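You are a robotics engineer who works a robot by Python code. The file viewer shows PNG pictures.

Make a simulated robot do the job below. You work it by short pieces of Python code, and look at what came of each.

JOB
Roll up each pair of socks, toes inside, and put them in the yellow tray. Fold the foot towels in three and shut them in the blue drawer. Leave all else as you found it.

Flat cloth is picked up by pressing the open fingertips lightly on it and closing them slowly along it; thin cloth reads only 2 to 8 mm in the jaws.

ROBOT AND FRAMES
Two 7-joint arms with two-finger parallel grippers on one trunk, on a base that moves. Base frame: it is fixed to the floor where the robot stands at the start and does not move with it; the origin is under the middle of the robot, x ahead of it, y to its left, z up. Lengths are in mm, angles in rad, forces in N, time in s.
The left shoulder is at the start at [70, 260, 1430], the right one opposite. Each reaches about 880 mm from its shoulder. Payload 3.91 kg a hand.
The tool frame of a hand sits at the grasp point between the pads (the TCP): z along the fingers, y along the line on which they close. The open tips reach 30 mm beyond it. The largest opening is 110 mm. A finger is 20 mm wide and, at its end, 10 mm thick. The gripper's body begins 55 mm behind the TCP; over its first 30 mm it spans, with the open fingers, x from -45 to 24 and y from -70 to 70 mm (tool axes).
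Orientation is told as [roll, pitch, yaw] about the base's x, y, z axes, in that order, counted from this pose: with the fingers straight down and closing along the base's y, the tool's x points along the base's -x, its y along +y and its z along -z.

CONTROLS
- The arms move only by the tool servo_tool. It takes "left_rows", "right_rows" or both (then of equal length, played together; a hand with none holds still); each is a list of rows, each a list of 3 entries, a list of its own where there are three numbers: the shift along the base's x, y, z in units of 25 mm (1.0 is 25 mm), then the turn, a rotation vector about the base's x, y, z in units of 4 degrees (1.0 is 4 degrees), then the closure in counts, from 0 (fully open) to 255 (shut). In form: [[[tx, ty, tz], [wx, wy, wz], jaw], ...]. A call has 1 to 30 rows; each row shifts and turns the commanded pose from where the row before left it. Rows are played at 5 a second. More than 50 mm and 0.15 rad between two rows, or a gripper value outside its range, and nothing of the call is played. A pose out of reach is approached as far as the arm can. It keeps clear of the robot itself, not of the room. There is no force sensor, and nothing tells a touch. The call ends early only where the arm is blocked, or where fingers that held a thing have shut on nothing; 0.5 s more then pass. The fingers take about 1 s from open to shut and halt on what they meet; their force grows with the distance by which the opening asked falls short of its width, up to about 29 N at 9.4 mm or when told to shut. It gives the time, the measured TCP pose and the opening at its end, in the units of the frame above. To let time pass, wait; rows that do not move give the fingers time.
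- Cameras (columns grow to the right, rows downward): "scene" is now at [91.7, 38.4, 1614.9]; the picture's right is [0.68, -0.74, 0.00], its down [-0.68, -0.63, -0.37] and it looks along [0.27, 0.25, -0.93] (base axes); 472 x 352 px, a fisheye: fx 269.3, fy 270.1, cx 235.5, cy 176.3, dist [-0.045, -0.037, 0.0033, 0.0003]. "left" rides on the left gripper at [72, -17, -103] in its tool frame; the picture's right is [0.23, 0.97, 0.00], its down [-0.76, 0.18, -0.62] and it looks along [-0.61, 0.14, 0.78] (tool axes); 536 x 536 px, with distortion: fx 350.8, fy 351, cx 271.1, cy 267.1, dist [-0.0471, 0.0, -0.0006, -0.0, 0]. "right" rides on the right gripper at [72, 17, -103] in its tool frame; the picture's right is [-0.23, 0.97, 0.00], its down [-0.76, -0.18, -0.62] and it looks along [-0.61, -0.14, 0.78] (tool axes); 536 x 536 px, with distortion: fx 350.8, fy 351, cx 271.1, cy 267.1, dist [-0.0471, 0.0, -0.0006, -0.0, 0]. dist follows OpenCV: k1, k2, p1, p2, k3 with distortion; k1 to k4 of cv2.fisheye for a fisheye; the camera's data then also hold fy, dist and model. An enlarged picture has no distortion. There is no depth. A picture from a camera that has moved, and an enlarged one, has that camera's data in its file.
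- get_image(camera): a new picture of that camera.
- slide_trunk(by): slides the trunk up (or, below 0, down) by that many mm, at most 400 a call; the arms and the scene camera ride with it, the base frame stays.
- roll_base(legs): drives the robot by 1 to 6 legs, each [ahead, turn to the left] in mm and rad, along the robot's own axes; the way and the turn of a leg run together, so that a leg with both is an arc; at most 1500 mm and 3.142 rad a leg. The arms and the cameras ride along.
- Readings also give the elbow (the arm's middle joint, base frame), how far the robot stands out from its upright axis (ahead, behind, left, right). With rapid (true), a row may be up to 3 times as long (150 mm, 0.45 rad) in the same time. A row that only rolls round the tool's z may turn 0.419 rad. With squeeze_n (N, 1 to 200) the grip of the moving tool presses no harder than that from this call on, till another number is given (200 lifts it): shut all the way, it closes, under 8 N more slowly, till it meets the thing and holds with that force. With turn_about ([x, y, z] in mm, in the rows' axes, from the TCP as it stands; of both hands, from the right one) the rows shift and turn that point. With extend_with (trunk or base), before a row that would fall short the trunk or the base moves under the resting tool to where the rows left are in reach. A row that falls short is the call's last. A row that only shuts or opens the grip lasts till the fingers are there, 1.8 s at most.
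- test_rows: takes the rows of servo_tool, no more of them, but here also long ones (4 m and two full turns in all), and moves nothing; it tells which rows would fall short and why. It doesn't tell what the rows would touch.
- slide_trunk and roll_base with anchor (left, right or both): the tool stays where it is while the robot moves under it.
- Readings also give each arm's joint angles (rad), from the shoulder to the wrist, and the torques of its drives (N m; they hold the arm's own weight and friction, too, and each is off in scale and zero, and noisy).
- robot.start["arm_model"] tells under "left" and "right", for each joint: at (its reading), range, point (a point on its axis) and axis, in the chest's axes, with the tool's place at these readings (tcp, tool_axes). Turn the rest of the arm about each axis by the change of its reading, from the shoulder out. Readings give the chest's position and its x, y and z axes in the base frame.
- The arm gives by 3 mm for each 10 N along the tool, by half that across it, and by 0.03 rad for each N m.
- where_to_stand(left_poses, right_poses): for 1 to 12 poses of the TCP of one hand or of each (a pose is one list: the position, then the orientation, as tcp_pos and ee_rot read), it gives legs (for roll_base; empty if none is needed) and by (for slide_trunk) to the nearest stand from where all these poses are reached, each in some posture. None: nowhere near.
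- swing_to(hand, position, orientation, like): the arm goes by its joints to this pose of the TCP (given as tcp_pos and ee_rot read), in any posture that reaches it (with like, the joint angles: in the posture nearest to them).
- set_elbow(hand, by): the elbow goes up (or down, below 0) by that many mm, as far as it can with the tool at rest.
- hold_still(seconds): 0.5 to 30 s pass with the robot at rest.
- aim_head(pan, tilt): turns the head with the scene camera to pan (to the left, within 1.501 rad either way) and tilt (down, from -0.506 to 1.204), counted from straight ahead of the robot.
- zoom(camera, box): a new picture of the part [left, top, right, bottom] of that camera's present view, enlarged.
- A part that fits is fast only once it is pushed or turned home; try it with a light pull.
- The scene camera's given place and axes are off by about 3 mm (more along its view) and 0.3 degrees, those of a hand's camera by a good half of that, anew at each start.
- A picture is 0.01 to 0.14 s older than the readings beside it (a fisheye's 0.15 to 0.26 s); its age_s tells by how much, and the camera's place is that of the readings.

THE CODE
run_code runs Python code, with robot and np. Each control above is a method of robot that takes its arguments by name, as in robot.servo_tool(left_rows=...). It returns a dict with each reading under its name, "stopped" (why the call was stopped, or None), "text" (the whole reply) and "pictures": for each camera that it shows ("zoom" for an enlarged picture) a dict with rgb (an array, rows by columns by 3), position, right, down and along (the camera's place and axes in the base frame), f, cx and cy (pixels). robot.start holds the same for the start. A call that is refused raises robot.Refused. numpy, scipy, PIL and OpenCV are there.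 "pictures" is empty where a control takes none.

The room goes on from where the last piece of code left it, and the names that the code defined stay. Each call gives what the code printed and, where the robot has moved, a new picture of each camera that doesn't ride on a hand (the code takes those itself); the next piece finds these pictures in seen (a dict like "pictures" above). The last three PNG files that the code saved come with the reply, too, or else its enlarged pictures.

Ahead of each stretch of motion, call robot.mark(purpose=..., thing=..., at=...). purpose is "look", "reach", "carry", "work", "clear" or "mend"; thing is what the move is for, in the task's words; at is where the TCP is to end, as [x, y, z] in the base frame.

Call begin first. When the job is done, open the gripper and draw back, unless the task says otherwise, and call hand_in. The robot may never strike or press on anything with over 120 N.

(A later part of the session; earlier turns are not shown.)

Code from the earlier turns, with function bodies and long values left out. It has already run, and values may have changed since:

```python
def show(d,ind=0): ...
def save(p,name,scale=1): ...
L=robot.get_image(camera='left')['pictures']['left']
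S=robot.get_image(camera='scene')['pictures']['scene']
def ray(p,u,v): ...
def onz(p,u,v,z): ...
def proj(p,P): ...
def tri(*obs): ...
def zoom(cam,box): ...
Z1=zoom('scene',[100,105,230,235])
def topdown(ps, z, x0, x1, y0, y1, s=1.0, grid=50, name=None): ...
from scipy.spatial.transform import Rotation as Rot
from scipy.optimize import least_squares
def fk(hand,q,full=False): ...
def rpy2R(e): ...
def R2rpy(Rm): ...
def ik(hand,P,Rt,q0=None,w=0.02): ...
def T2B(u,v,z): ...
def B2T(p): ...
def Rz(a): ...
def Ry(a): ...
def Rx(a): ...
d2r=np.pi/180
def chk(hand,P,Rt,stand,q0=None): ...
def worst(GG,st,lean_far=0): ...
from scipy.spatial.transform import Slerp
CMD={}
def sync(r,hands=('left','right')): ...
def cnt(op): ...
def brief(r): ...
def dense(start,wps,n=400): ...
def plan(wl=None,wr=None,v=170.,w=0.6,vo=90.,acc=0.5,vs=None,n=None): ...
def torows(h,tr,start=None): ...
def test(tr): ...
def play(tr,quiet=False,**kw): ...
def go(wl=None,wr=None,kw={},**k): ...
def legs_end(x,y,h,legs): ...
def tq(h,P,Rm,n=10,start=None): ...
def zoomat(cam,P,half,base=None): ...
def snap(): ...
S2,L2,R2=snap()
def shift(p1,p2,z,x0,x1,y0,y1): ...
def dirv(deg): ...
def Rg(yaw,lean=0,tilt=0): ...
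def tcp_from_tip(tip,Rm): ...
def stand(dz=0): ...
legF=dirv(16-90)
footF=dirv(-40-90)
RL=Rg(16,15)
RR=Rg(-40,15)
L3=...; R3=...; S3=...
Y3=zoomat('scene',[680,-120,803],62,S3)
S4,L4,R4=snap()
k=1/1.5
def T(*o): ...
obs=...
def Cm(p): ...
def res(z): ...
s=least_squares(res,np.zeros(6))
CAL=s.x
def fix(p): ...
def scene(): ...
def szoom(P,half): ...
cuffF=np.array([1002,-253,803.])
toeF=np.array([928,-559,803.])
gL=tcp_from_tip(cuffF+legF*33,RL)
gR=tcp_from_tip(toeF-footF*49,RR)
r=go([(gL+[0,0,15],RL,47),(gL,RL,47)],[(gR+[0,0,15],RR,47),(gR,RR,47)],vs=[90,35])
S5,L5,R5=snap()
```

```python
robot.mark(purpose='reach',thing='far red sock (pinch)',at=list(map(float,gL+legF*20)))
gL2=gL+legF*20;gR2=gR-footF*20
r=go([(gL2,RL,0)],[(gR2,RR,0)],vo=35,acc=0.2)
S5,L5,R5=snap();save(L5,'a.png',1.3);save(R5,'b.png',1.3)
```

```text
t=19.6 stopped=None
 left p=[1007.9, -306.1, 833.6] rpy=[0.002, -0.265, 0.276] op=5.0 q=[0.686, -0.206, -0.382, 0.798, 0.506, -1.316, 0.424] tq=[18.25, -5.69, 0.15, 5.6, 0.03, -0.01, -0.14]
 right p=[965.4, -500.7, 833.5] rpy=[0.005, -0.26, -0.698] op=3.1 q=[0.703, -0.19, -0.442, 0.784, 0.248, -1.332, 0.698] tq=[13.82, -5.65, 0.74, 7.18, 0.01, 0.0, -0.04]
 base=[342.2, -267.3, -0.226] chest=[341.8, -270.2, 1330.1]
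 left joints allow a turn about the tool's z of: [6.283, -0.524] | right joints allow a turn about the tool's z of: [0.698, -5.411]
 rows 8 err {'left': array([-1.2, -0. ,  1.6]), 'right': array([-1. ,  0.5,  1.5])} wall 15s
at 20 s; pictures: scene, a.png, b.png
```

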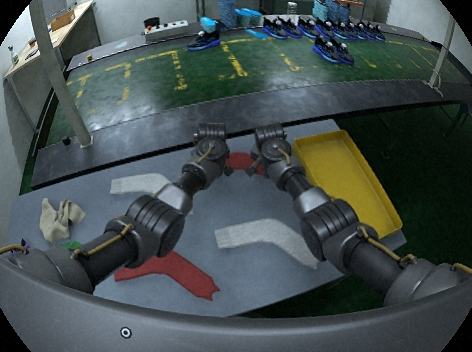

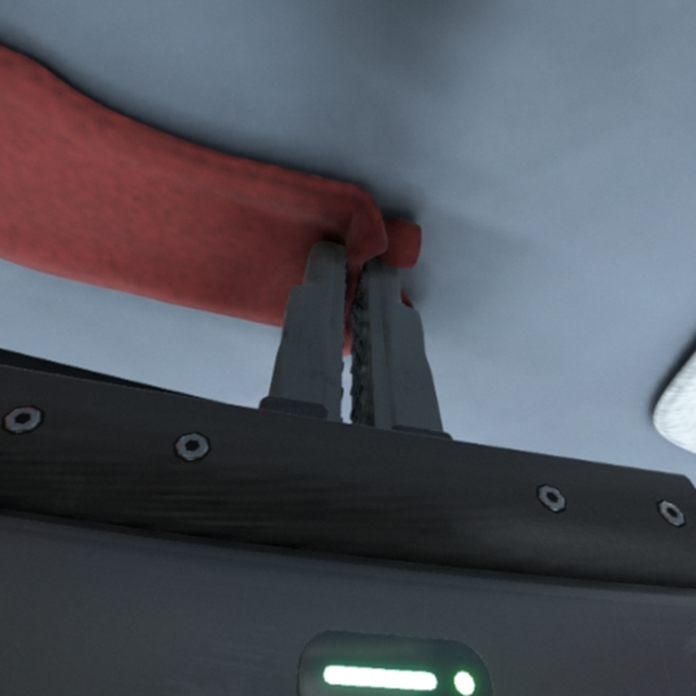

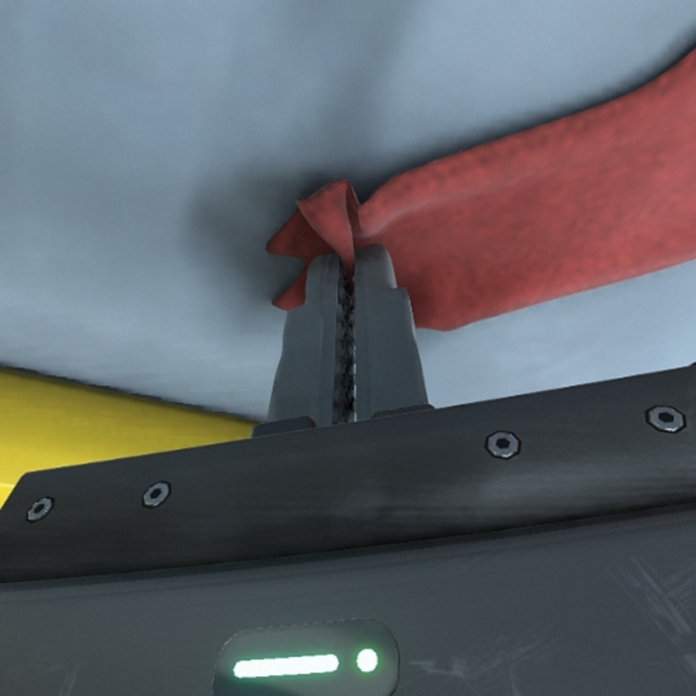

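```python
cuffN=np.array([688.2,31,803.]);toeN=np.array([592.3,-266.5,803.]);Rr=Rz(-4.3*d2r)
def xf(p): return Rr@(np.array(p)-(cuffF+toeF)/2)+(cuffN+toeN)/2
pL=xf(gL2);pR=xf(gR2)
robot.mark(purpose='carry',thing='far red sock onto its mate',at=list(map(float,pL+[0,0,8])))
r=robot.slide_trunk(by=100);sync(r)
S6,L6,R6=snap();save(L6,'a.png',1.2);save(R6,'b.png',1.2);brief(r)
off=np.array([35,-8,100])
tr=plan([(pL+off,Rr@RL,0)],[(pR+off,Rr@RR,0)],v=150);t=test(tr)
save(szoom([1000,-400,850],60),'c.png',1.5)
```

```text
t=21.4 stopped=None
 left p=[1009.5, -306.2, 929.7] rpy=[-0.004, -0.257, 0.276] op=3.4 q=[0.686, -0.209, -0.363, 0.791, 0.501, -1.307, 0.417] tq=[21.61, -5.29, -0.11, 7.51, 0.44, 0.18, -0.19]
 right p=[966.8, -500.9, 930.1] rpy=[0.003, -0.257, -0.698] op=3.1 q=[0.707, -0.19, -0.44, 0.773, 0.241, -1.326, 0.703] tq=[15.12, -5.15, 0.24, 10.01, 0.16, 0.13, -0.09]
 base=[342.2, -267.3, -0.226] chest=[344.2, -270.6, 1429.7]
17 rows; test: right hand would fall short: row 13, 14, 15, 16, 17 (row 13: the arm would meet the robot's body; short by 18.0 mm and 0.0 rad; no clear posture reaches the last pose from here; it does with the tool turned by [0.175, -0.175, 0.07] rad about the base axes; with extend_with the robot looks for a place from which the rows are in reach)
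at 22 s; pictures: scene, a.png, b.png, c.png
```

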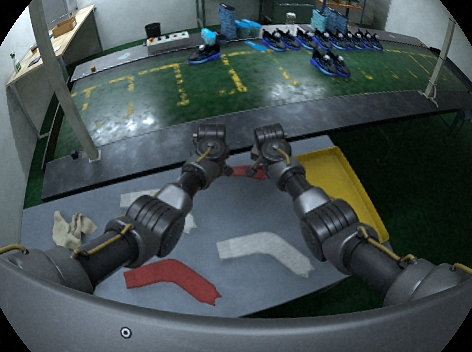

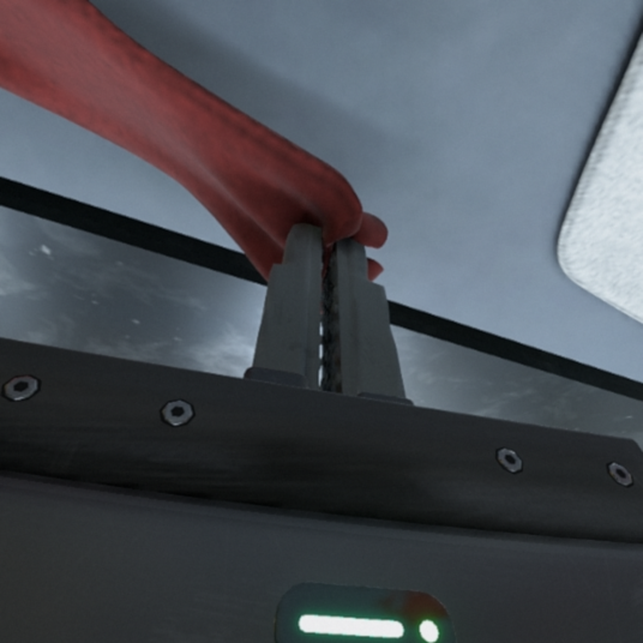

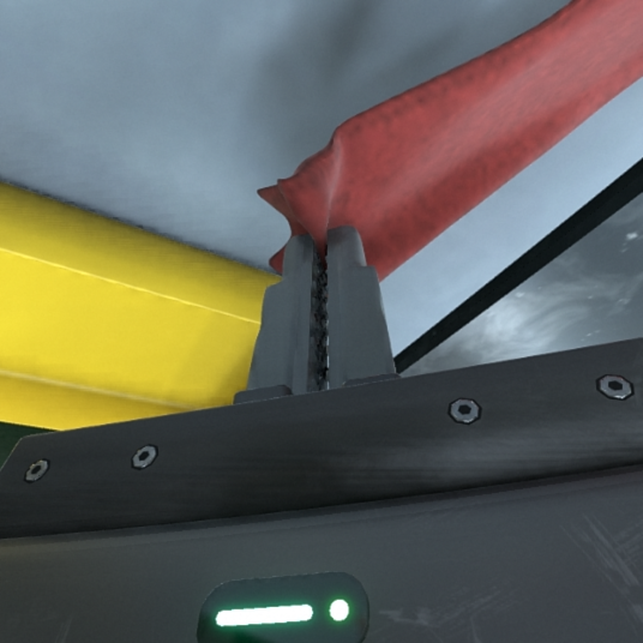

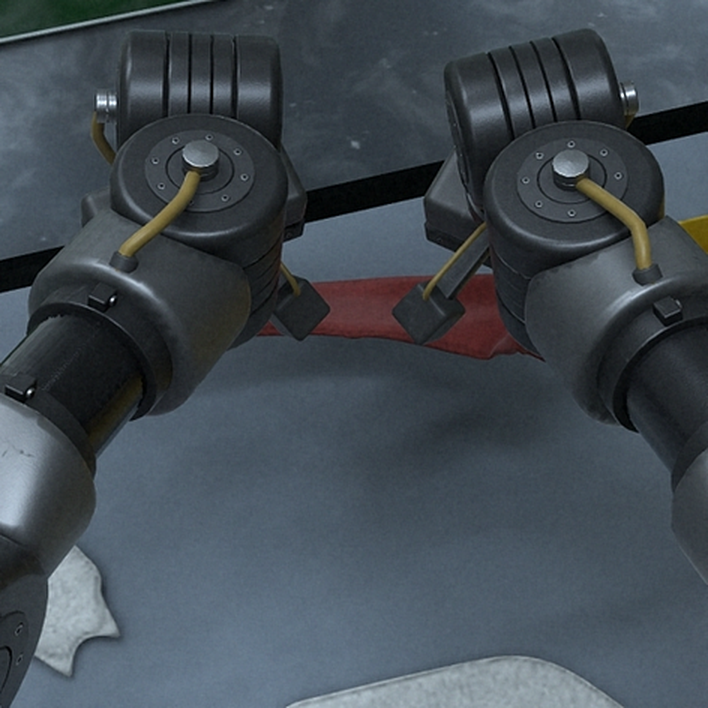

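```python
tipL=pL+30*(Rr@RL)[:,2];tipR=pR+30*(Rr@RR)[:,2];print(tipL,tipR)
for ln,tl,yw in[(0,0,-44),(-10,0,-44),(0,10,-44),(0,-10,-44),(0,0,-30),(5,-15,-40)]:
    a=Rg(11.7,8);b=Rg(yw,ln,tl)
    print(ln,tl,yw,chk('right',tcp_from_tip(tipR,b),b,stand())[0])
    tr=plan([(tcp_from_tip(tipL+[40,-10,95],a),a,0),(tcp_from_tip(tipL+[0,0,6],a),a,0)],[(tcp_from_tip(tipR+[40,-10,95],b),b,0),(tcp_from_tip(tipR+[0,0,6],b),b,0)],v=150);t=test(tr)
```

```text
[699.37 -19.85 803.  ] [ 640.07 -218.16  803.  ]
0 0 -44 [ 0.08 -0.29 -1.11  1.21  0.66 -1.48  1.01]
19 rows; test: right hand would fall short: row 8, 9, 10, 11, 12, 13, 14, 15 (row 8: the arm would meet the robot's body; short by 31.0 mm and 0.017 rad; the last pose is in reach with the trunk moved by -400.0 mm; with extend_with the robot looks for a place from which the rows are in reach)
-10 0 -44 [ 0.03 -0.34 -0.84  1.22  0.53 -1.51  0.9 ]
19 rows; test: right hand would fall short: row 8, 9, 10, 11, 12, 13, 14, 15 (row 8: joint 5, 7 at its end (1 is at the shoulder); short by 21.0 mm and 0.017 rad; the last pose is in reach with the trunk moved by -400.0 mm; with extend_with the robot looks for a place from which the rows are in reach)
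0 10 -44 [-0.05 -0.25 -1.    1.35  0.68 -1.3   0.86]
19 rows; test: right hand would fall short: row 8, 9, 10, 11, 12, 13, 14, 15 (row 8: the arm would meet the robot's body; short by 21.0 mm and 0.017 rad; another posture of the arm reaches the last pose; with extend_with the robot looks for a place from which the rows are in reach)
0 -10 -44 [ 0.17 -0.37 -1.12  1.02  0.59 -1.6   1.11]
19 rows; test: right hand would fall short: row 7, 8, 9, 10, 11, 12, 13, 14, 15 (row 7: the arm would meet the robot's body; short by 8.0 mm and 0.0 rad; the last pose is in reach with the trunk moved by -650.0 mm; with extend_with the robot looks for a place from which the rows are in reach)
0 0 -30 [ 0.09 -0.26 -1.11  1.23  0.53 -1.5   0.9 ]
19 rows; test: right hand would fall short: row 8, 9, 10, 11, 12, 13, 14, 15 (row 8: joint 5, 7 at its end (1 is at the shoulder); short by 16.0 mm and 0.017 rad; the last pose is in reach with the trunk moved by -400.0 mm; with extend_with the robot looks for a place from which the rows are in reach)
5 -15 -40 [ 0.24 -0.37 -1.16  0.96  0.09 -1.66  1.55]
20 rows; test: right hand would fall short: row 8, 9, 10, 11, 12, 13, 14, 15, 16, 17, 18, 19 (row 8: joint 5, 7 at its end (1 is at the shoulder); short by 21.0 mm and 0.017 rad; no clear posture reaches the last pose from here; it does with the tool turned by [0.401, -0.332, 0.052] rad about the base axes; with extend_with the robot looks for a place from which the rows are in reach)
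at 22 s; pictures: scene
```

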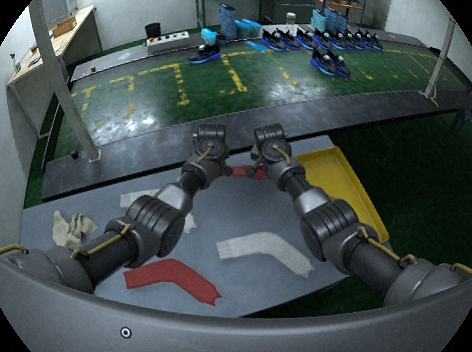

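```python
def emu(wps,dh=0,dx=0,dz=0):
    """poses as they would stand to the robot after it has turned by dh, then gone dx ahead, trunk by dz"""
    x,y,h,zc=stand();c=np.array([x,y,0.]);c2=c+dx*np.array([np.cos(h+dh),np.sin(h+dh),0])+[0,0,dz]
    return [(None if p is None else c+Rz(-dh)@(np.array(p,float)-c2),None if Rm is None else Rz(-dh)@Rm,o) for p,Rm,o in wps]
for dh in(0.31,0.4,0.5):
  for ln in(15,5):
    a=Rg(11.7,ln);b=Rg(-44,ln)
    tr=plan(emu([(tcp_from_tip(tipL+[40,-10,85],a),a,0),(tcp_from_tip(tipL+[0,0,6],a),a,0)],dh),emu([(tcp_from_tip(tipR+[40,-10,85],b),b,0),(tcp_from_tip(tipR+[0,0,6],b),b,0)],dh),v=150);print(dh,ln,end=' ');t=test(tr)
```

```text
0.31 15 17 rows; test: every row is in reach
0.31 5 17 rows; test: every row is in reach
0.4 15 17 rows; test: every row is in reach
0.4 5 17 rows; test: every row is in reach
0.5 15 17 rows; test: every row is in reach
0.5 5 17 rows; test: every row is in reach
at 22 s; pictures: scene
```

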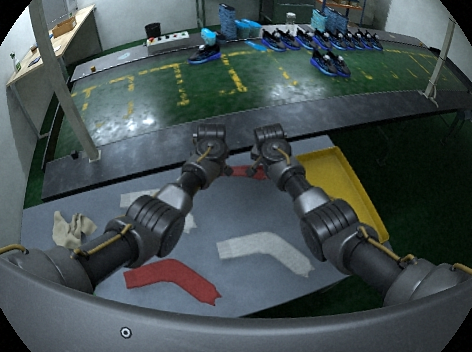

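```python
r=robot.roll_base(legs=[[0,0.31]]);sync(r);print(r['robot x, y, heading'],r['stopped'])
a=Rg(11.7,15);b=Rg(-44.3,15)
tr=plan([(tcp_from_tip(tipL+[40,-12,90],a),a,0)],[(tcp_from_tip(tipR+[40,-12,90],b),b,0)],v=150);t=test(tr)
if 'every row' in t['text']:
    play(tr)
    S6,L6,R6=snap();save(L6,'a.png',1.2);save(R6,'b.png',1.2)
    Y=szoom([700,-120,830],62);save(Y,'c.png',2)
```

```text
[344.3, -268.8, 0.082] None
14 rows; test: every row is in reach
t=27.5 stopped=None
 left p=[731.8, -34.0, 922.0] rpy=[0.005, -0.265, 0.201] op=3.4 q=[0.002, 0.257, -0.602, 1.948, 0.599, -1.62, 0.161] tq=[7.95, -0.08, 2.49, 7.35, 0.09, 0.18, -0.21]
 right p=[674.0, -224.5, 921.5] rpy=[0.0, -0.264, -0.773] op=3.1 q=[0.447, 0.003, -1.529, 1.634, 0.768, -1.944, 1.58] tq=[7.67, -7.23, 5.11, 8.47, 0.08, -0.04, -0.03]
 base=[344.3, -268.8, 0.082] chest=[343.5, -270.2, 1429.7]
 left joints allow a turn about the tool's z of: [4.189, -3.316] | right joints allow a turn about the tool's z of: [1.571, -1.571]
 rows 14 err {'left': array([ 0. , -0.6,  0. ]), 'right': array([-0.5,  0.2, -0.5])} wall 30s
at 28 s; pictures: scene, a.png, b.png, c.png
```

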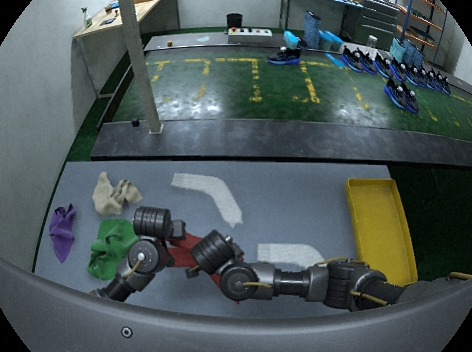

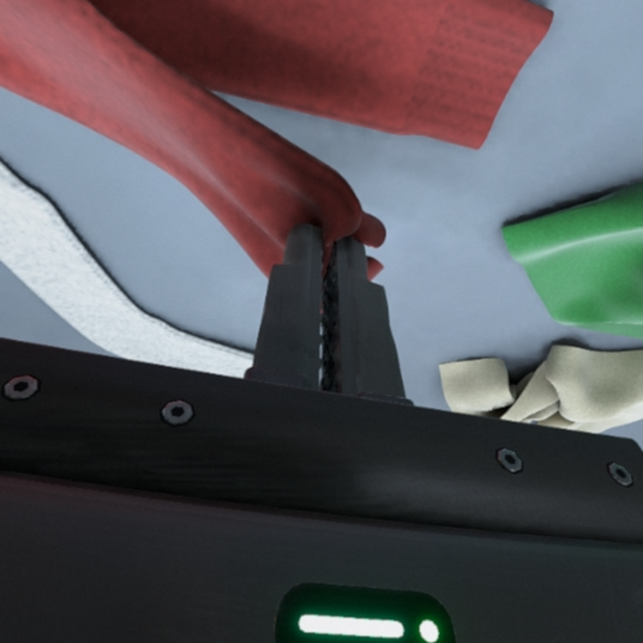

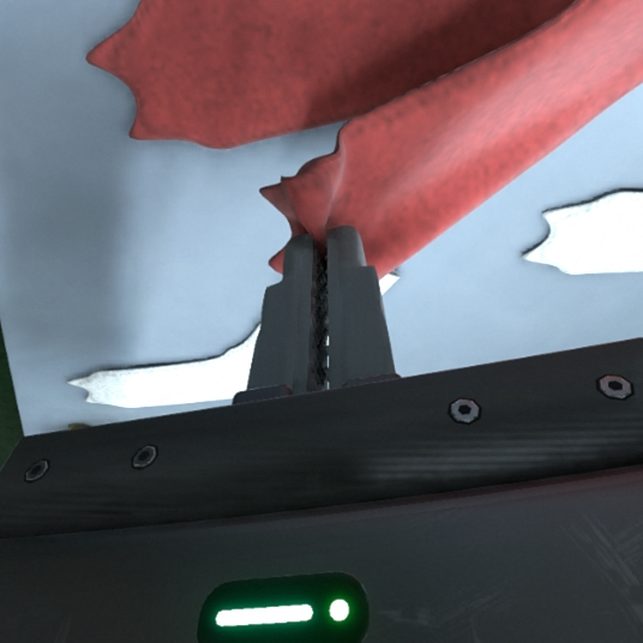

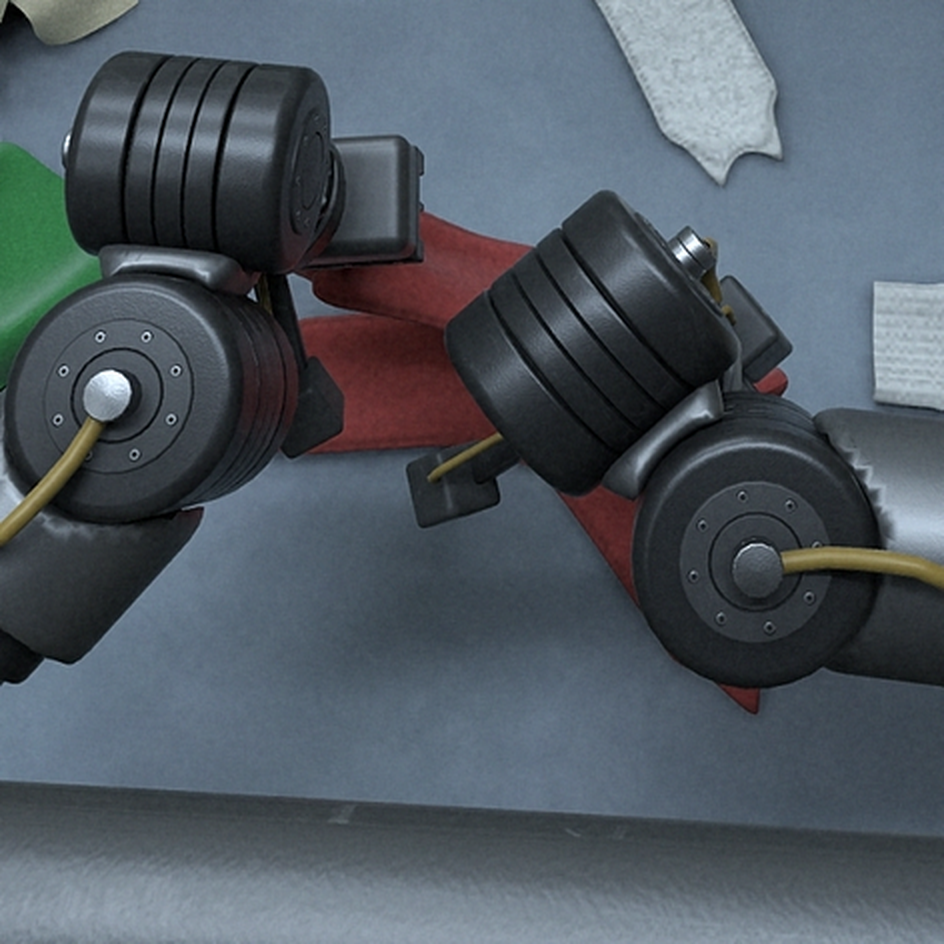

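```python
k=1/1.2
print(onz(L6,489*k,148*k,807)*0+onz(L6,480*k,148*k,807),onz(L6,553*k,13*k,808),onz(R6,86*k,58*k,801),onz(R6,130*k,136*k,801))
tr=plan([(tcp_from_tip(tipL+[27,-8,45],a),a,0),(tcp_from_tip(tipL+[0,0,7],a),a,0)],[(tcp_from_tip(tipR+[27,-8,45],b),b,0),(tcp_from_tip(tipR+[0,0,6],b),b,0)],v=70);t=test(tr)
if 'every row' in t['text']:
    play(tr)
    S6,L6,R6=snap();save(L6,'a.png',1.2);save(R6,'b.png',1.2)
    Y=szoom([700,-120,830],62);save(Y,'c.png',1.5)
```

```text
[718.12  37.3  807.  ] [658.92  23.89 808.  ] [ 579.55 -257.36  801.  ] [ 604.97 -284.91  801.  ]
10 rows; test: every row is in reach
t=30.6 stopped=None
 left p=[692.3, -22.2, 838.7] rpy=[0.005, -0.265, 0.201] op=3.4 q=[-0.204, 0.052, -0.312, 1.782, 0.497, -1.3, -0.063] tq=[4.56, -0.86, 0.61, 7.04, 0.12, 0.1, -0.19]
 right p=[634.1, -212.6, 837.9] rpy=[0.0, -0.264, -0.773] op=3.1 q=[0.267, -0.063, -1.494, 1.377, 0.763, -1.67, 1.555] tq=[5.5, -9.58, 1.9, 7.93, 0.17, 0.01, 0.03]
 base=[344.3, -268.8, 0.082] chest=[343.3, -270.2, 1429.9]
 left joints allow a turn about the tool's z of: [5.934, -0.698] | right joints allow a turn about the tool's z of: [0.698, -4.014]
 rows 10 err {'left': array([ 0.5, -0.8, -0.3]), 'right': array([-0.4,  0.1, -0.1])} wall 39s
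at 31 s; pictures: scene, a.png, b.png, c.png
```

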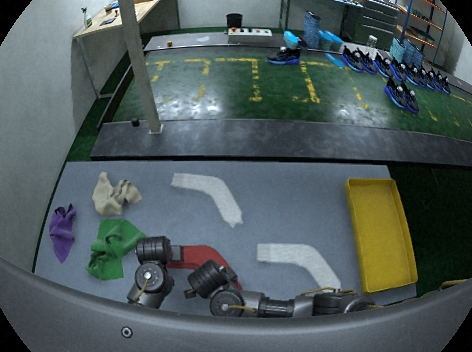

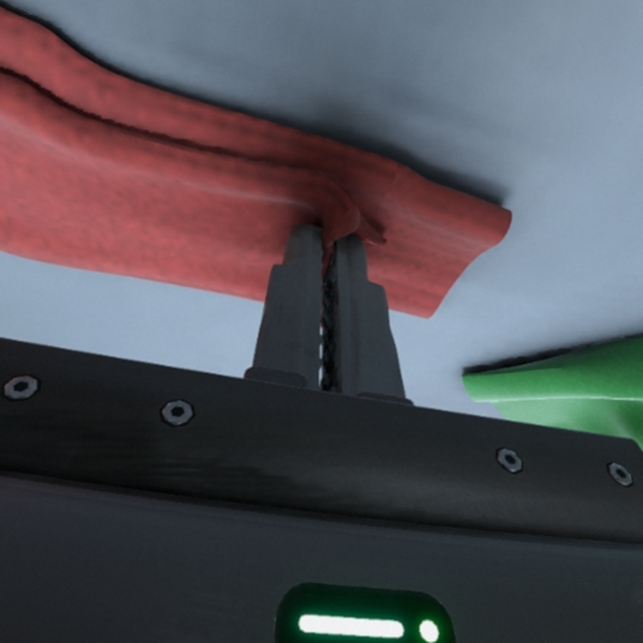

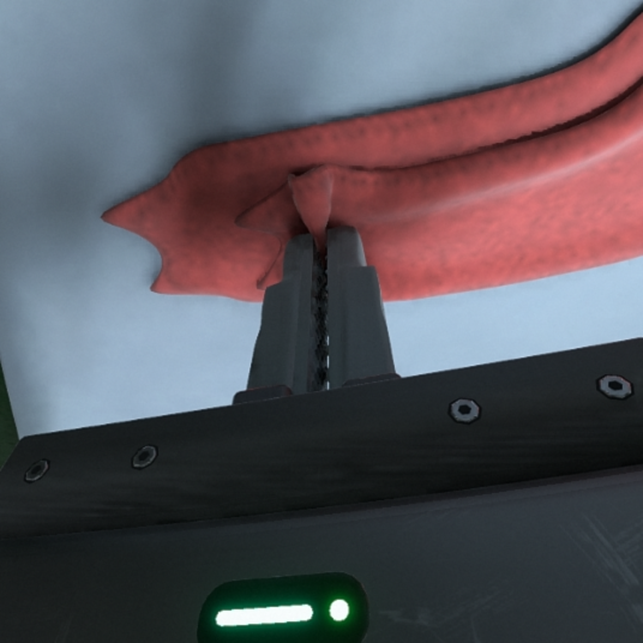

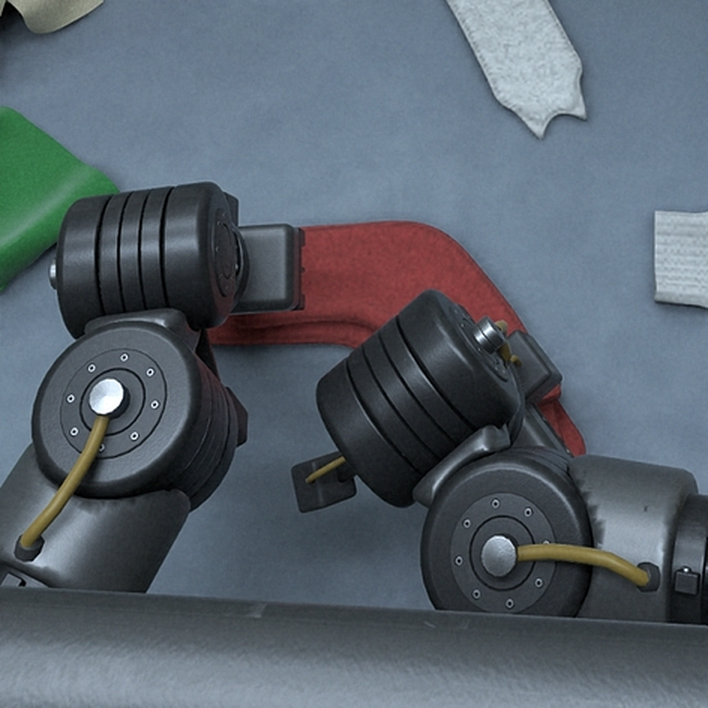

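```python
legN=dirv(11.7-90);footN=dirv(-44.3-90)
sL=-dirv(11.7)*6;sR=-dirv(-44.3)*8
p1L=CMD['left'][0]+sL;p1R=CMD['right'][0]+sR
robot.mark(purpose='clear',thing='upper red sock',at=list(map(float,p1R+footN*22+[0,0,40])))
r=go([(p1L,a,0),(p1L-legN*22+[0,0,-1],a,47),(p1L-legN*24+[0,0,45],a,50)],[(p1R,b,0),(p1R+footN*22+[0,0,-1],b,47),(p1R+footN*26+[0,0,35],b,50)],vs=[30,40,90],vo=45,acc=0.3)
S6,L6,R6=snap();save(L6,'a.png',1.2);save(R6,'b.png',1.2)
Y=szoom([700,-120,830],62);save(Y,'c.png',1.5)
```

```text
t=33.5 stopped=None
 left p=[681.0, -0.1, 883.7] rpy=[0.003, -0.265, 0.202] op=50.8 q=[-0.222, 0.161, -0.351, 1.962, 0.527, -1.45, -0.024] tq=[4.2, 0.21, 1.36, 7.73, 0.01, 0.34, -0.18]
 right p=[610.0, -226.1, 872.9] rpy=[0.0, -0.26, -0.771] op=50.4 q=[0.354, 0.002, -1.662, 1.578, 0.815, -1.838, 1.665] tq=[5.37, -8.29, 4.07, 7.94, 0.13, 0.06, -0.09]
 base=[344.3, -268.8, 0.082] chest=[343.2, -270.4, 1429.8]
 left joints allow a turn about the tool's z of: [5.411, -2.443] | right joints allow a turn about the tool's z of: [1.571, -1.92]
 rows 11 err {'left': array([-0. , -1. , -0.3]), 'right': array([-0.6, -0.3, -0.1])} wall 41s
at 34 s; pictures: scene, a.png, b.png, c.png
```

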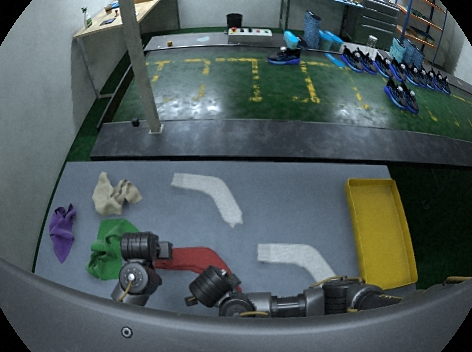

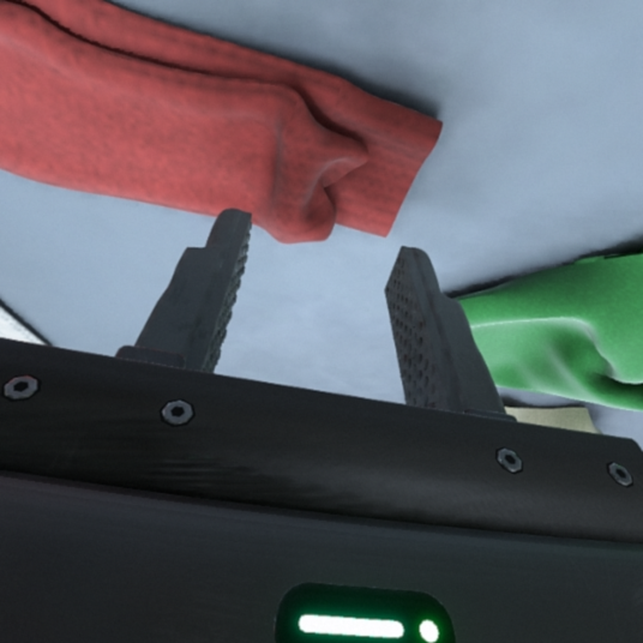

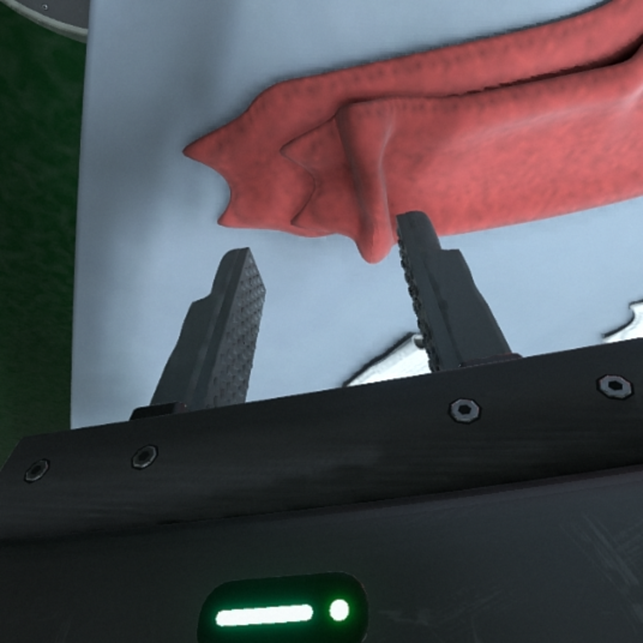

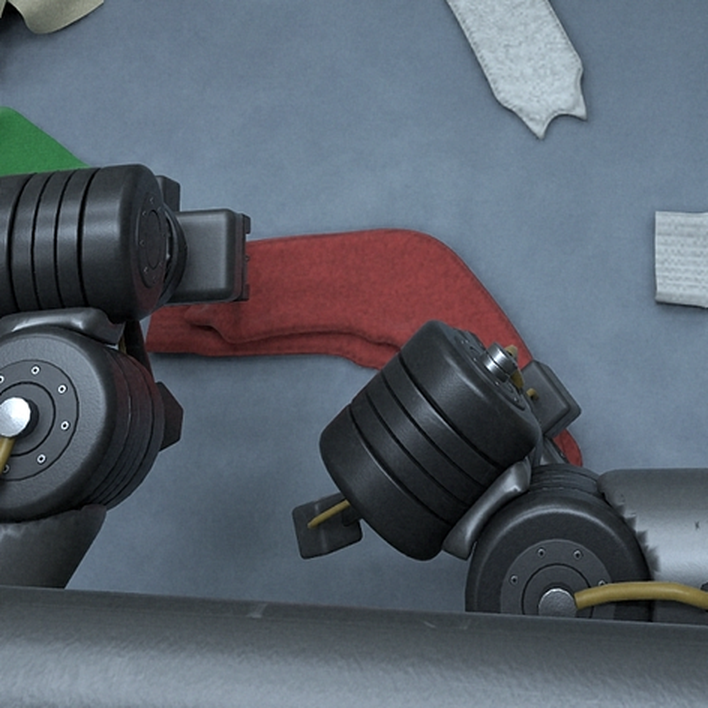

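```python
def short(t): 
    s=t['text'];return 'OK' if 'every row' in s else s[s.find('row'):][:130]
def test2(tr):
    N=len(next(iter(tr.values())));k=int(np.ceil(N/30));idx=sorted(set(list(range(k-1,N,k))+[N-1]))[-30:]
    return short(robot.test_rows(**{h+'_rows':torows(h,[x[i] for i in idx]) for h,x in tr.items()}))
g=-footN
def stroke(c0,c1,yaw,t0,t1,lean=0,n=4):
    w=[]
    for i in range(n+1):
        f=i/n;Rm=Rg(yaw,lean,t0+(t1-t0)*f);w.append((tcp_from_tip(c0+(c1-c0)*f+[0,0,25*np.sin(np.pi*f)],Rm),Rm,0))
    return w
for dx in(0,-80,-150,-220):
    out=[]
    for c0,yaw in[(toeN+g*45+[0,0,8],-44),(toeN+g*130+[0,0,15],-20),(np.array([715,-80,820.]),11)]:
        d=dirv(yaw+90);w=stroke(c0,c0+d*55+[0,0,10],yaw,42,-45)
        out.append(test2(plan(None,emu(w,0,dx))))
    print(dx,*out,sep='\n    ')
```

```text
0
    row 16, 17, 18, 19, 20, 21 (row 16: the arm would meet the robot's body; short by 8.0 mm and 0.105 rad; the last pose is in reach 
    row 16, 17, 18, 19, 20, 21, 22 (row 16: the arm would meet the robot's body; short by 7.0 mm and 0.105 rad; no clear posture reach
    row 17, 18, 19, 20, 21, 22, 23, 24, 25 (row 17: the arm would meet the robot's body; short by 9.0 mm and 0.122 rad; no clear postu
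-80
    row 15, 16, 17, 18, 19, 20, 21 (row 15: the arm would meet the robot's body; short by 8.0 mm and 0.122 rad; no clear posture reach
    row 16, 17, 18, 19, 20, 21, 22 (row 16: the arm would meet the robot's body; short by 8.0 mm and 0.122 rad; no clear posture reach
    row 16, 17, 18, 19, 20, 21, 22, 23, 24, 25 (row 16: the arm would meet the robot's body; short by 9.0 mm and 0.122 rad; no clear p
-150
    row 16, 17, 18, 19, 20, 21 (row 16: the arm would meet the robot's body; short by 8.0 mm and 0.122 rad; no clear posture reaches t
    row 15, 16, 17, 18, 19, 20, 21, 22 (row 15: the arm would meet the robot's body; short by 8.0 mm and 0.105 rad; no clear posture r
    row 11, 12, 13, 14, 15, 16, 17, 18, 19, 20, 21, 22, 23, 24, 25 (row 11: the arm would meet the robot's body; short by 9.0 mm and 0
-220
    row 15, 16, 17, 18, 19, 20, 21 (row 15: the arm would meet the robot's body; short by 3.0 mm and 0.052 rad; no clear posture reach
    row 14, 15, 16, 17, 18, 19, 20, 21, 22, 23 (row 14: the arm would meet the robot's body; short by 9.0 mm and 0.105 rad; no clear p
    row 9, 10, 11, 12, 13, 14, 15, 16, 17, 18, 19, 20, 21, 22, 23, 24, 25, 26 (row 9: the arm would meet the robot's body; short by 24
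at 34 s; pictures: scene
```

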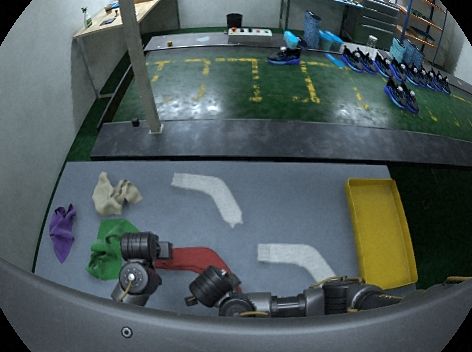

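```python
def rock(hand,c,yaw,lean,ta,tb,dx=0,dz=0,dh=0,other=None):
    # returns tilt range reached when going 0 -> ta -> tb
    seq=list(np.linspace(0,ta,5))+list(np.linspace(ta,tb,21))[1:]
    R_=[Rg(yaw,lean,t) for t in seq];d=dirv(yaw+90)
    w=emu([(tcp_from_tip(c+d*(-t*0.5),Rm),Rm,30) for t,Rm in zip(seq,R_)],dh,dx,dz)
    p0,Rm0,_=CMD[hand];sl=Slerp([0,1],Rot.from_matrix([Rm0,w[0][1]]))
    pre=[(p0+(w[0][0]-p0)*f,sl(f).as_matrix(),30) for f in(.25,.5,.75,.99)]
    kw={hand+'_rows':torows(hand,pre+w)}
    oh='left' if hand=='right' else 'right'
    if other is not None:
        kw[oh+'_rows']=torows(oh,[(CMD[oh][0]+(np.array(other)-CMD[oh][0])*min(1,(i+1)/3),CMD[oh][1],30) for i in range(29)])
    s=robot.test_rows(**kw)['text']
    if 'every row' in s: return 'OK'
    import re
    m=re.search(hand+r' hand would fall short: row ([\d, ]+) \(row \d+: ([^;]*)',s)
    if not m: return 'OK(other short)'
    rows=[int(x) for x in m.group(1).replace(' ','').split(',') if x]
    return 'bad tilts %s %s'%([int(seq[i-5]) if i>=5 else 'pre' for i in rows],m.group(2)[:40])
for dx in(0,-120):
  for c,yaw in[(toeN+g*70+[0,0,12],-44),(toeN+g*150+[0,0,20],-20),(np.array([712,-60,825.]),11)]:
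    for lean in(0,15,25):
        print(dx,yaw,lean,'L',rock('left',c,yaw,lean,48,-52,dx,other=[800,-600,900]))
```

```text
0 -44 0 L bad tilts [-17, -22, -27, -32, -37, -42, -47, -52] the arm would meet the robot's body
0 -44 15 L OK
0 -44 25 L OK
0 -20 0 L bad tilts [-17, -22, -27, -32, -37, -42, -47, -52] the arm would meet the robot's body
0 -20 15 L OK
0 -20 25 L OK
0 11 0 L bad tilts [-17, -22, -27, -32, -37, -42, -47, -52] the arm would meet the robot's body
0 11 15 L OK
0 11 25 L OK
-120 -44 0 L bad tilts [-52] the arm is stretched
-120 -44 15 L OK
-120 -44 25 L OK
-120 -20 0 L bad tilts [48] the arm would meet the robot's body
-120 -20 15 L OK
-120 -20 25 L OK
-120 11 0 L bad tilts [48] the arm would meet the robot's body
-120 11 15 L OK
-120 11 25 L OK
at 34 s; pictures: scene
```

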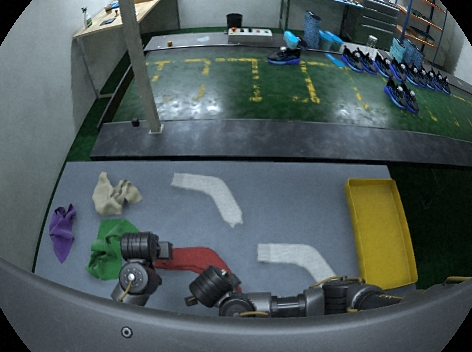

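```python
S7,L7,R7=snap()
topdown([R7],804,550,720,-310,-120,4,25,'a.png')
topdown([L7],808,630,800,-130,70,4,25,'b.png')
print(CMD['left'][0],CMD['right'][0])
def sw(P): P=np.array(P)-toeN;return np.round([P@g,P@dirv(-44.3)],1)
for nm,(u,v),z in[('lower notch',(232,195),801),('upper horn a',(283,151),806),('upper horn b',(293,224),806),('upper notch',(314,185),806),('ridge top',(372,180),820),('ridge front foot',(392,170),810),('lower inner edge',(400,62),802),('outer edge',(500,224),806)]:
    print(nm,sw(onz(R7,u/1.2,v/1.2,z)))
```

```text
[681.02   0.86 883.98] [ 610.63 -225.76  872.98]
lower notch [ 2.4 -8.8]
upper horn a [ 30.7 -25.9]
upper horn b [24.4  9.6]
upper notch [38.5 -7.9]
ridge top [ 61.8 -14.1]
ridge front foot [70.5 -9.5]
lower inner edge [ 78.1 -45.6]
outer edge [118.1  35.1]
at 34 s; pictures: a.png, b.png
```

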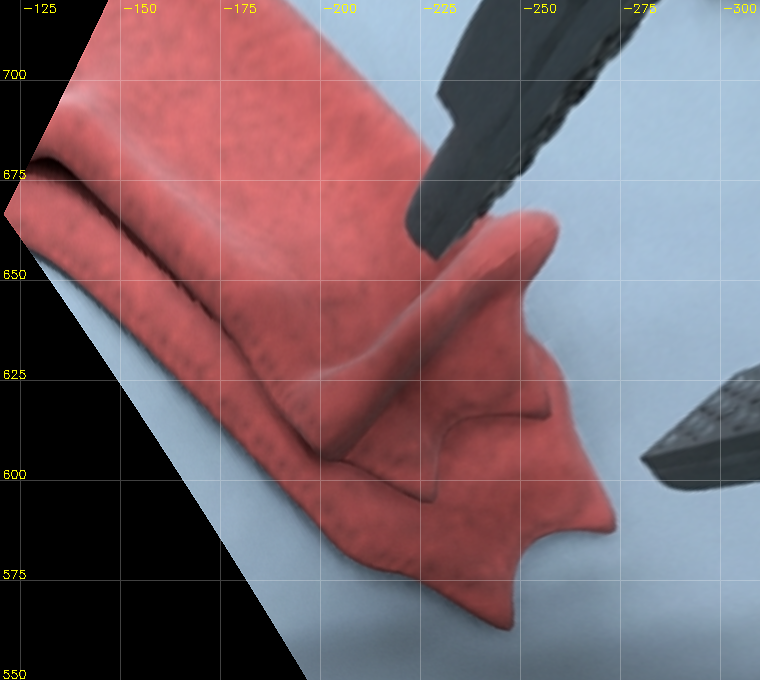

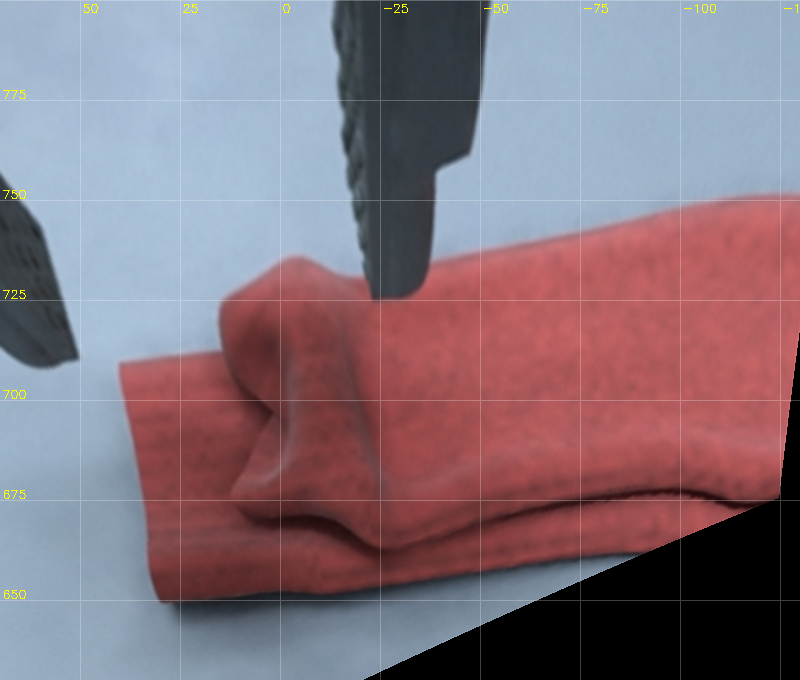

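```python
O=np.array([575,-261,0.]);YW=-41;g=dirv(YW+90);w=dirv(YW)
def SZ(s,z,c=0): return O+g*s+w*c+[0,0,z]
def pose(s,z,t,op,c=0,yaw=None,lean=15):
    Rm=Rg(YW if yaw is None else yaw,lean,t);return (tcp_from_tip(SZ(s,z,c),Rm),Rm,op)
wl=[(np.array([640,-110,890.]),Rg(-15,15,0),57),pose(53,840,3.5,57,2),pose(53,804.5,3.5,57,2)]
wr=[(np.array([665,-350,905.]),Rg(-25,18),60),(np.array([720,-470,920.]),Rg(-5,20),70),(np.array([725,-480,920.]),Rg(-3,20),70)]
tr=plan(wl,wr,vs=[170,150,50]);t=test(tr)
if 'every row' in t['text']:
    robot.mark(purpose='reach',thing='toes of the red pair',at=list(map(float,wl[-1][0])))
    play(tr)
    S7,L7,R7=snap();save(L7,'a.png',1.4);save(szoom([640,-200,820],55),'b.png',1.5)
```

```text
15 rows; test: every row is in reach
t=36.9 stopped=None
 left p=[604.0, -220.2, 834.8] rpy=[0.061, -0.265, -0.731] op=57.5 q=[-0.042, 0.237, -1.112, 1.775, 0.279, -1.3, 0.049] tq=[2.33, -2.62, 0.9, 5.89, 0.02, 0.12, -0.22]
 right p=[724.6, -480.7, 919.6] rpy=[0.0, -0.349, -0.054] op=69.5 q=[-0.134, 0.351, -0.641, 2.068, 0.86, -1.484, -0.012] tq=[3.77, 3.15, 1.74, 8.99, -0.04, 0.4, -0.01]
 base=[344.3, -268.8, 0.082] chest=[342.9, -270.5, 1430.3]
 left joints allow a turn about the tool's z of: [5.585, -1.745] | right joints allow a turn about the tool's z of: [3.316, -4.538]
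 rows 15 err {'left': array([-0.3, -1.6,  1.4]), 'right': array([-0.4, -0.7, -0.4])} wall 13s
at 37 s; pictures: scene, a.png, b.png
```

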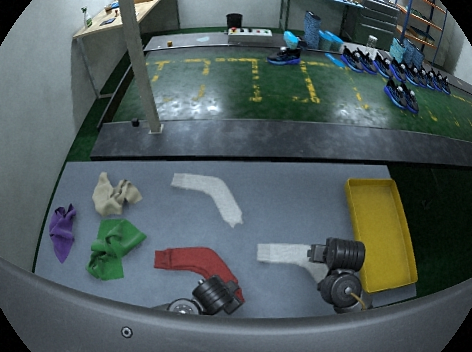

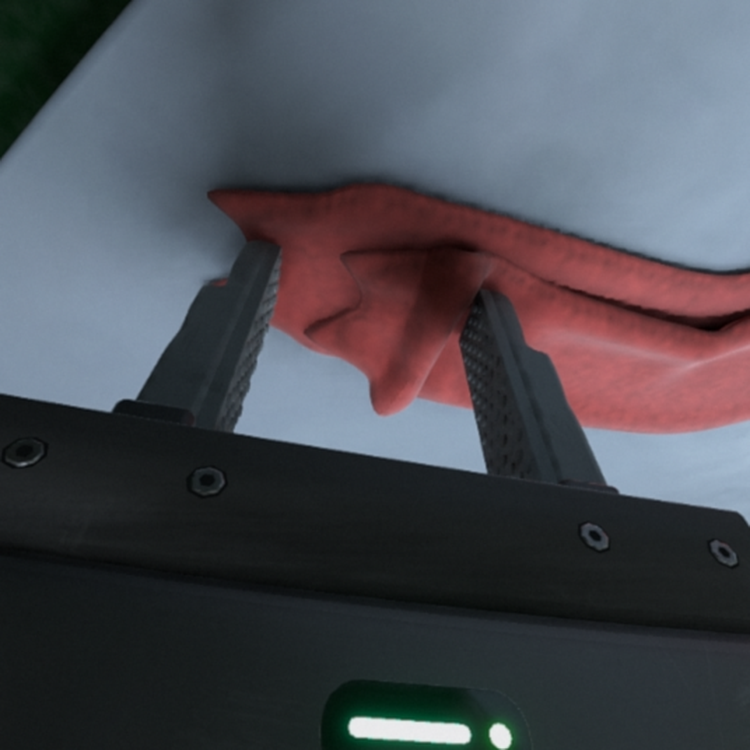

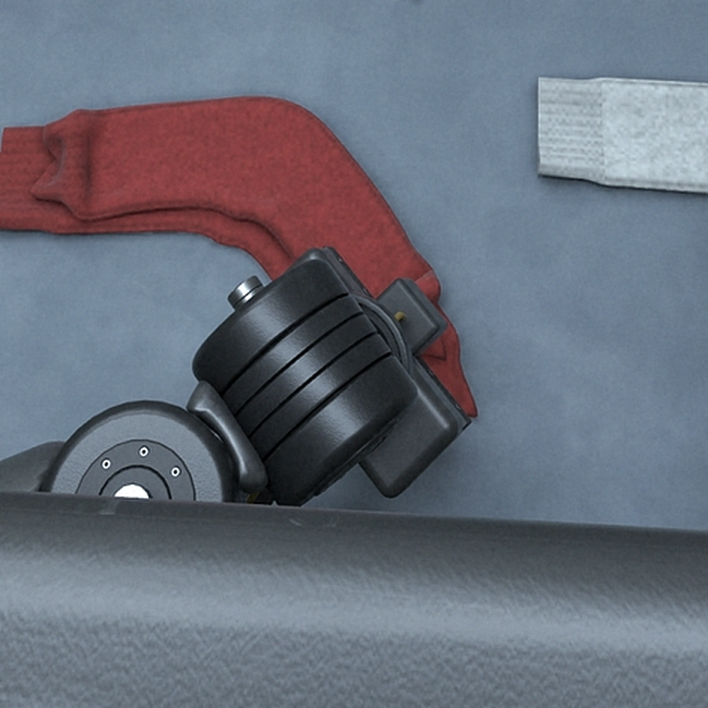

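```python
robot.mark(purpose='work',thing='red socks: gather the toes',at=list(map(float,pose(77,804.5,10,0,2)[0])))
r=go([pose(66,804.5,6,30,2),pose(75,804.5,10,12,2),pose(77,804.5,10,0,2)],vo=40,acc=0.2)
S7,L7,R7=snap();save(zoom('left',[110,70,410,370]),'a.png',1.5)
```

```text
t=39.1 stopped=None
 left p=[618.0, -204.8, 834.3] rpy=[0.178, -0.26, -0.765] op=6.3 q=[0.124, 0.293, -1.374, 1.756, 0.476, -1.335, 0.094] tq=[4.52, -0.77, 0.85, 5.87, 0.35, -0.2, -0.13]
 right p=[724.5, -480.8, 919.6] rpy=[0.0, -0.349, -0.054] op=69.5 q=[-0.133, 0.353, -0.644, 2.068, 0.86, -1.484, -0.009] tq=[3.47, 2.2, 2.4, 9.24, -0.1, 0.31, -0.04]
 base=[344.3, -268.8, 0.082] chest=[342.9, -270.8, 1430.2]
 left joints allow a turn about the tool's z of: [5.76, -2.269]
 rows 9 err {'left': array([ 0.1, -1.9,  1.3])} wall 36s
at 39 s; pictures: scene, a.png
```

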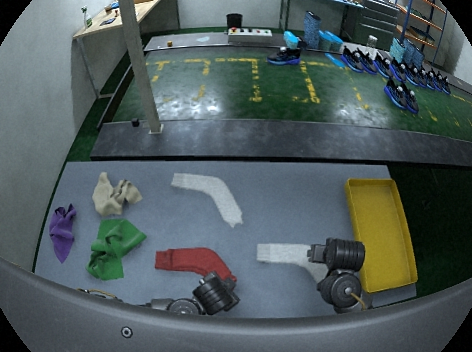

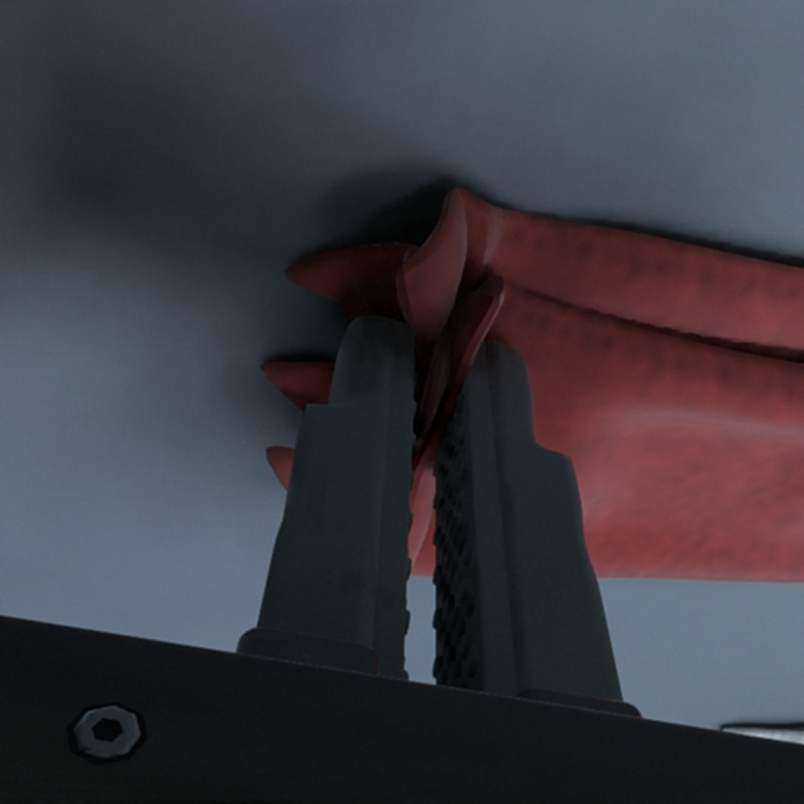

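```python
wl=[pose(85,819,-3,0,2),pose(100,829,-22,0,2),pose(114,827,-38,0,2),pose(120,819,-46,0,2)]
tr=plan(wl,v=60,w=0.55);t=test(tr)
if 'every row' in t['text']:
    robot.mark(purpose='work',thing='red socks: roll from the toes',at=list(map(float,wl[-1][0])))
    play(tr)
    S7,L7,R7=snap();save(zoom('left',[90,50,430,390]),'a.png',1.5);save(szoom([650,-180,820],40),'b.png',1.5)
```

```text
12 rows; test: every row is in reach
t=43.3 stopped=None
 left p=[663.6, -151.9, 839.5] rpy=[-0.819, -0.185, -0.527] op=5.7 q=[0.494, 0.452, -1.112, 1.283, -1.091, 0.028, 1.267] tq=[13.98, 2.27, 5.18, 4.94, 0.14, 0.68, -0.08]
 right p=[724.7, -480.7, 919.6] rpy=[0.0, -0.349, -0.054] op=69.5 q=[-0.129, 0.36, -0.651, 2.072, 0.862, -1.487, 0.0] tq=[3.4, 2.25, 2.62, 9.16, -0.08, 0.31, -0.09]
 base=[344.3, -268.8, 0.082] chest=[343.2, -270.5, 1429.2]
 left joints allow a turn about the tool's z of: [5.061, -1.92]
 rows 12 err {'left': array([ 0.5, -1. ,  0.4])} wall 70s
at 43 s; pictures: scene, a.png, b.png
```

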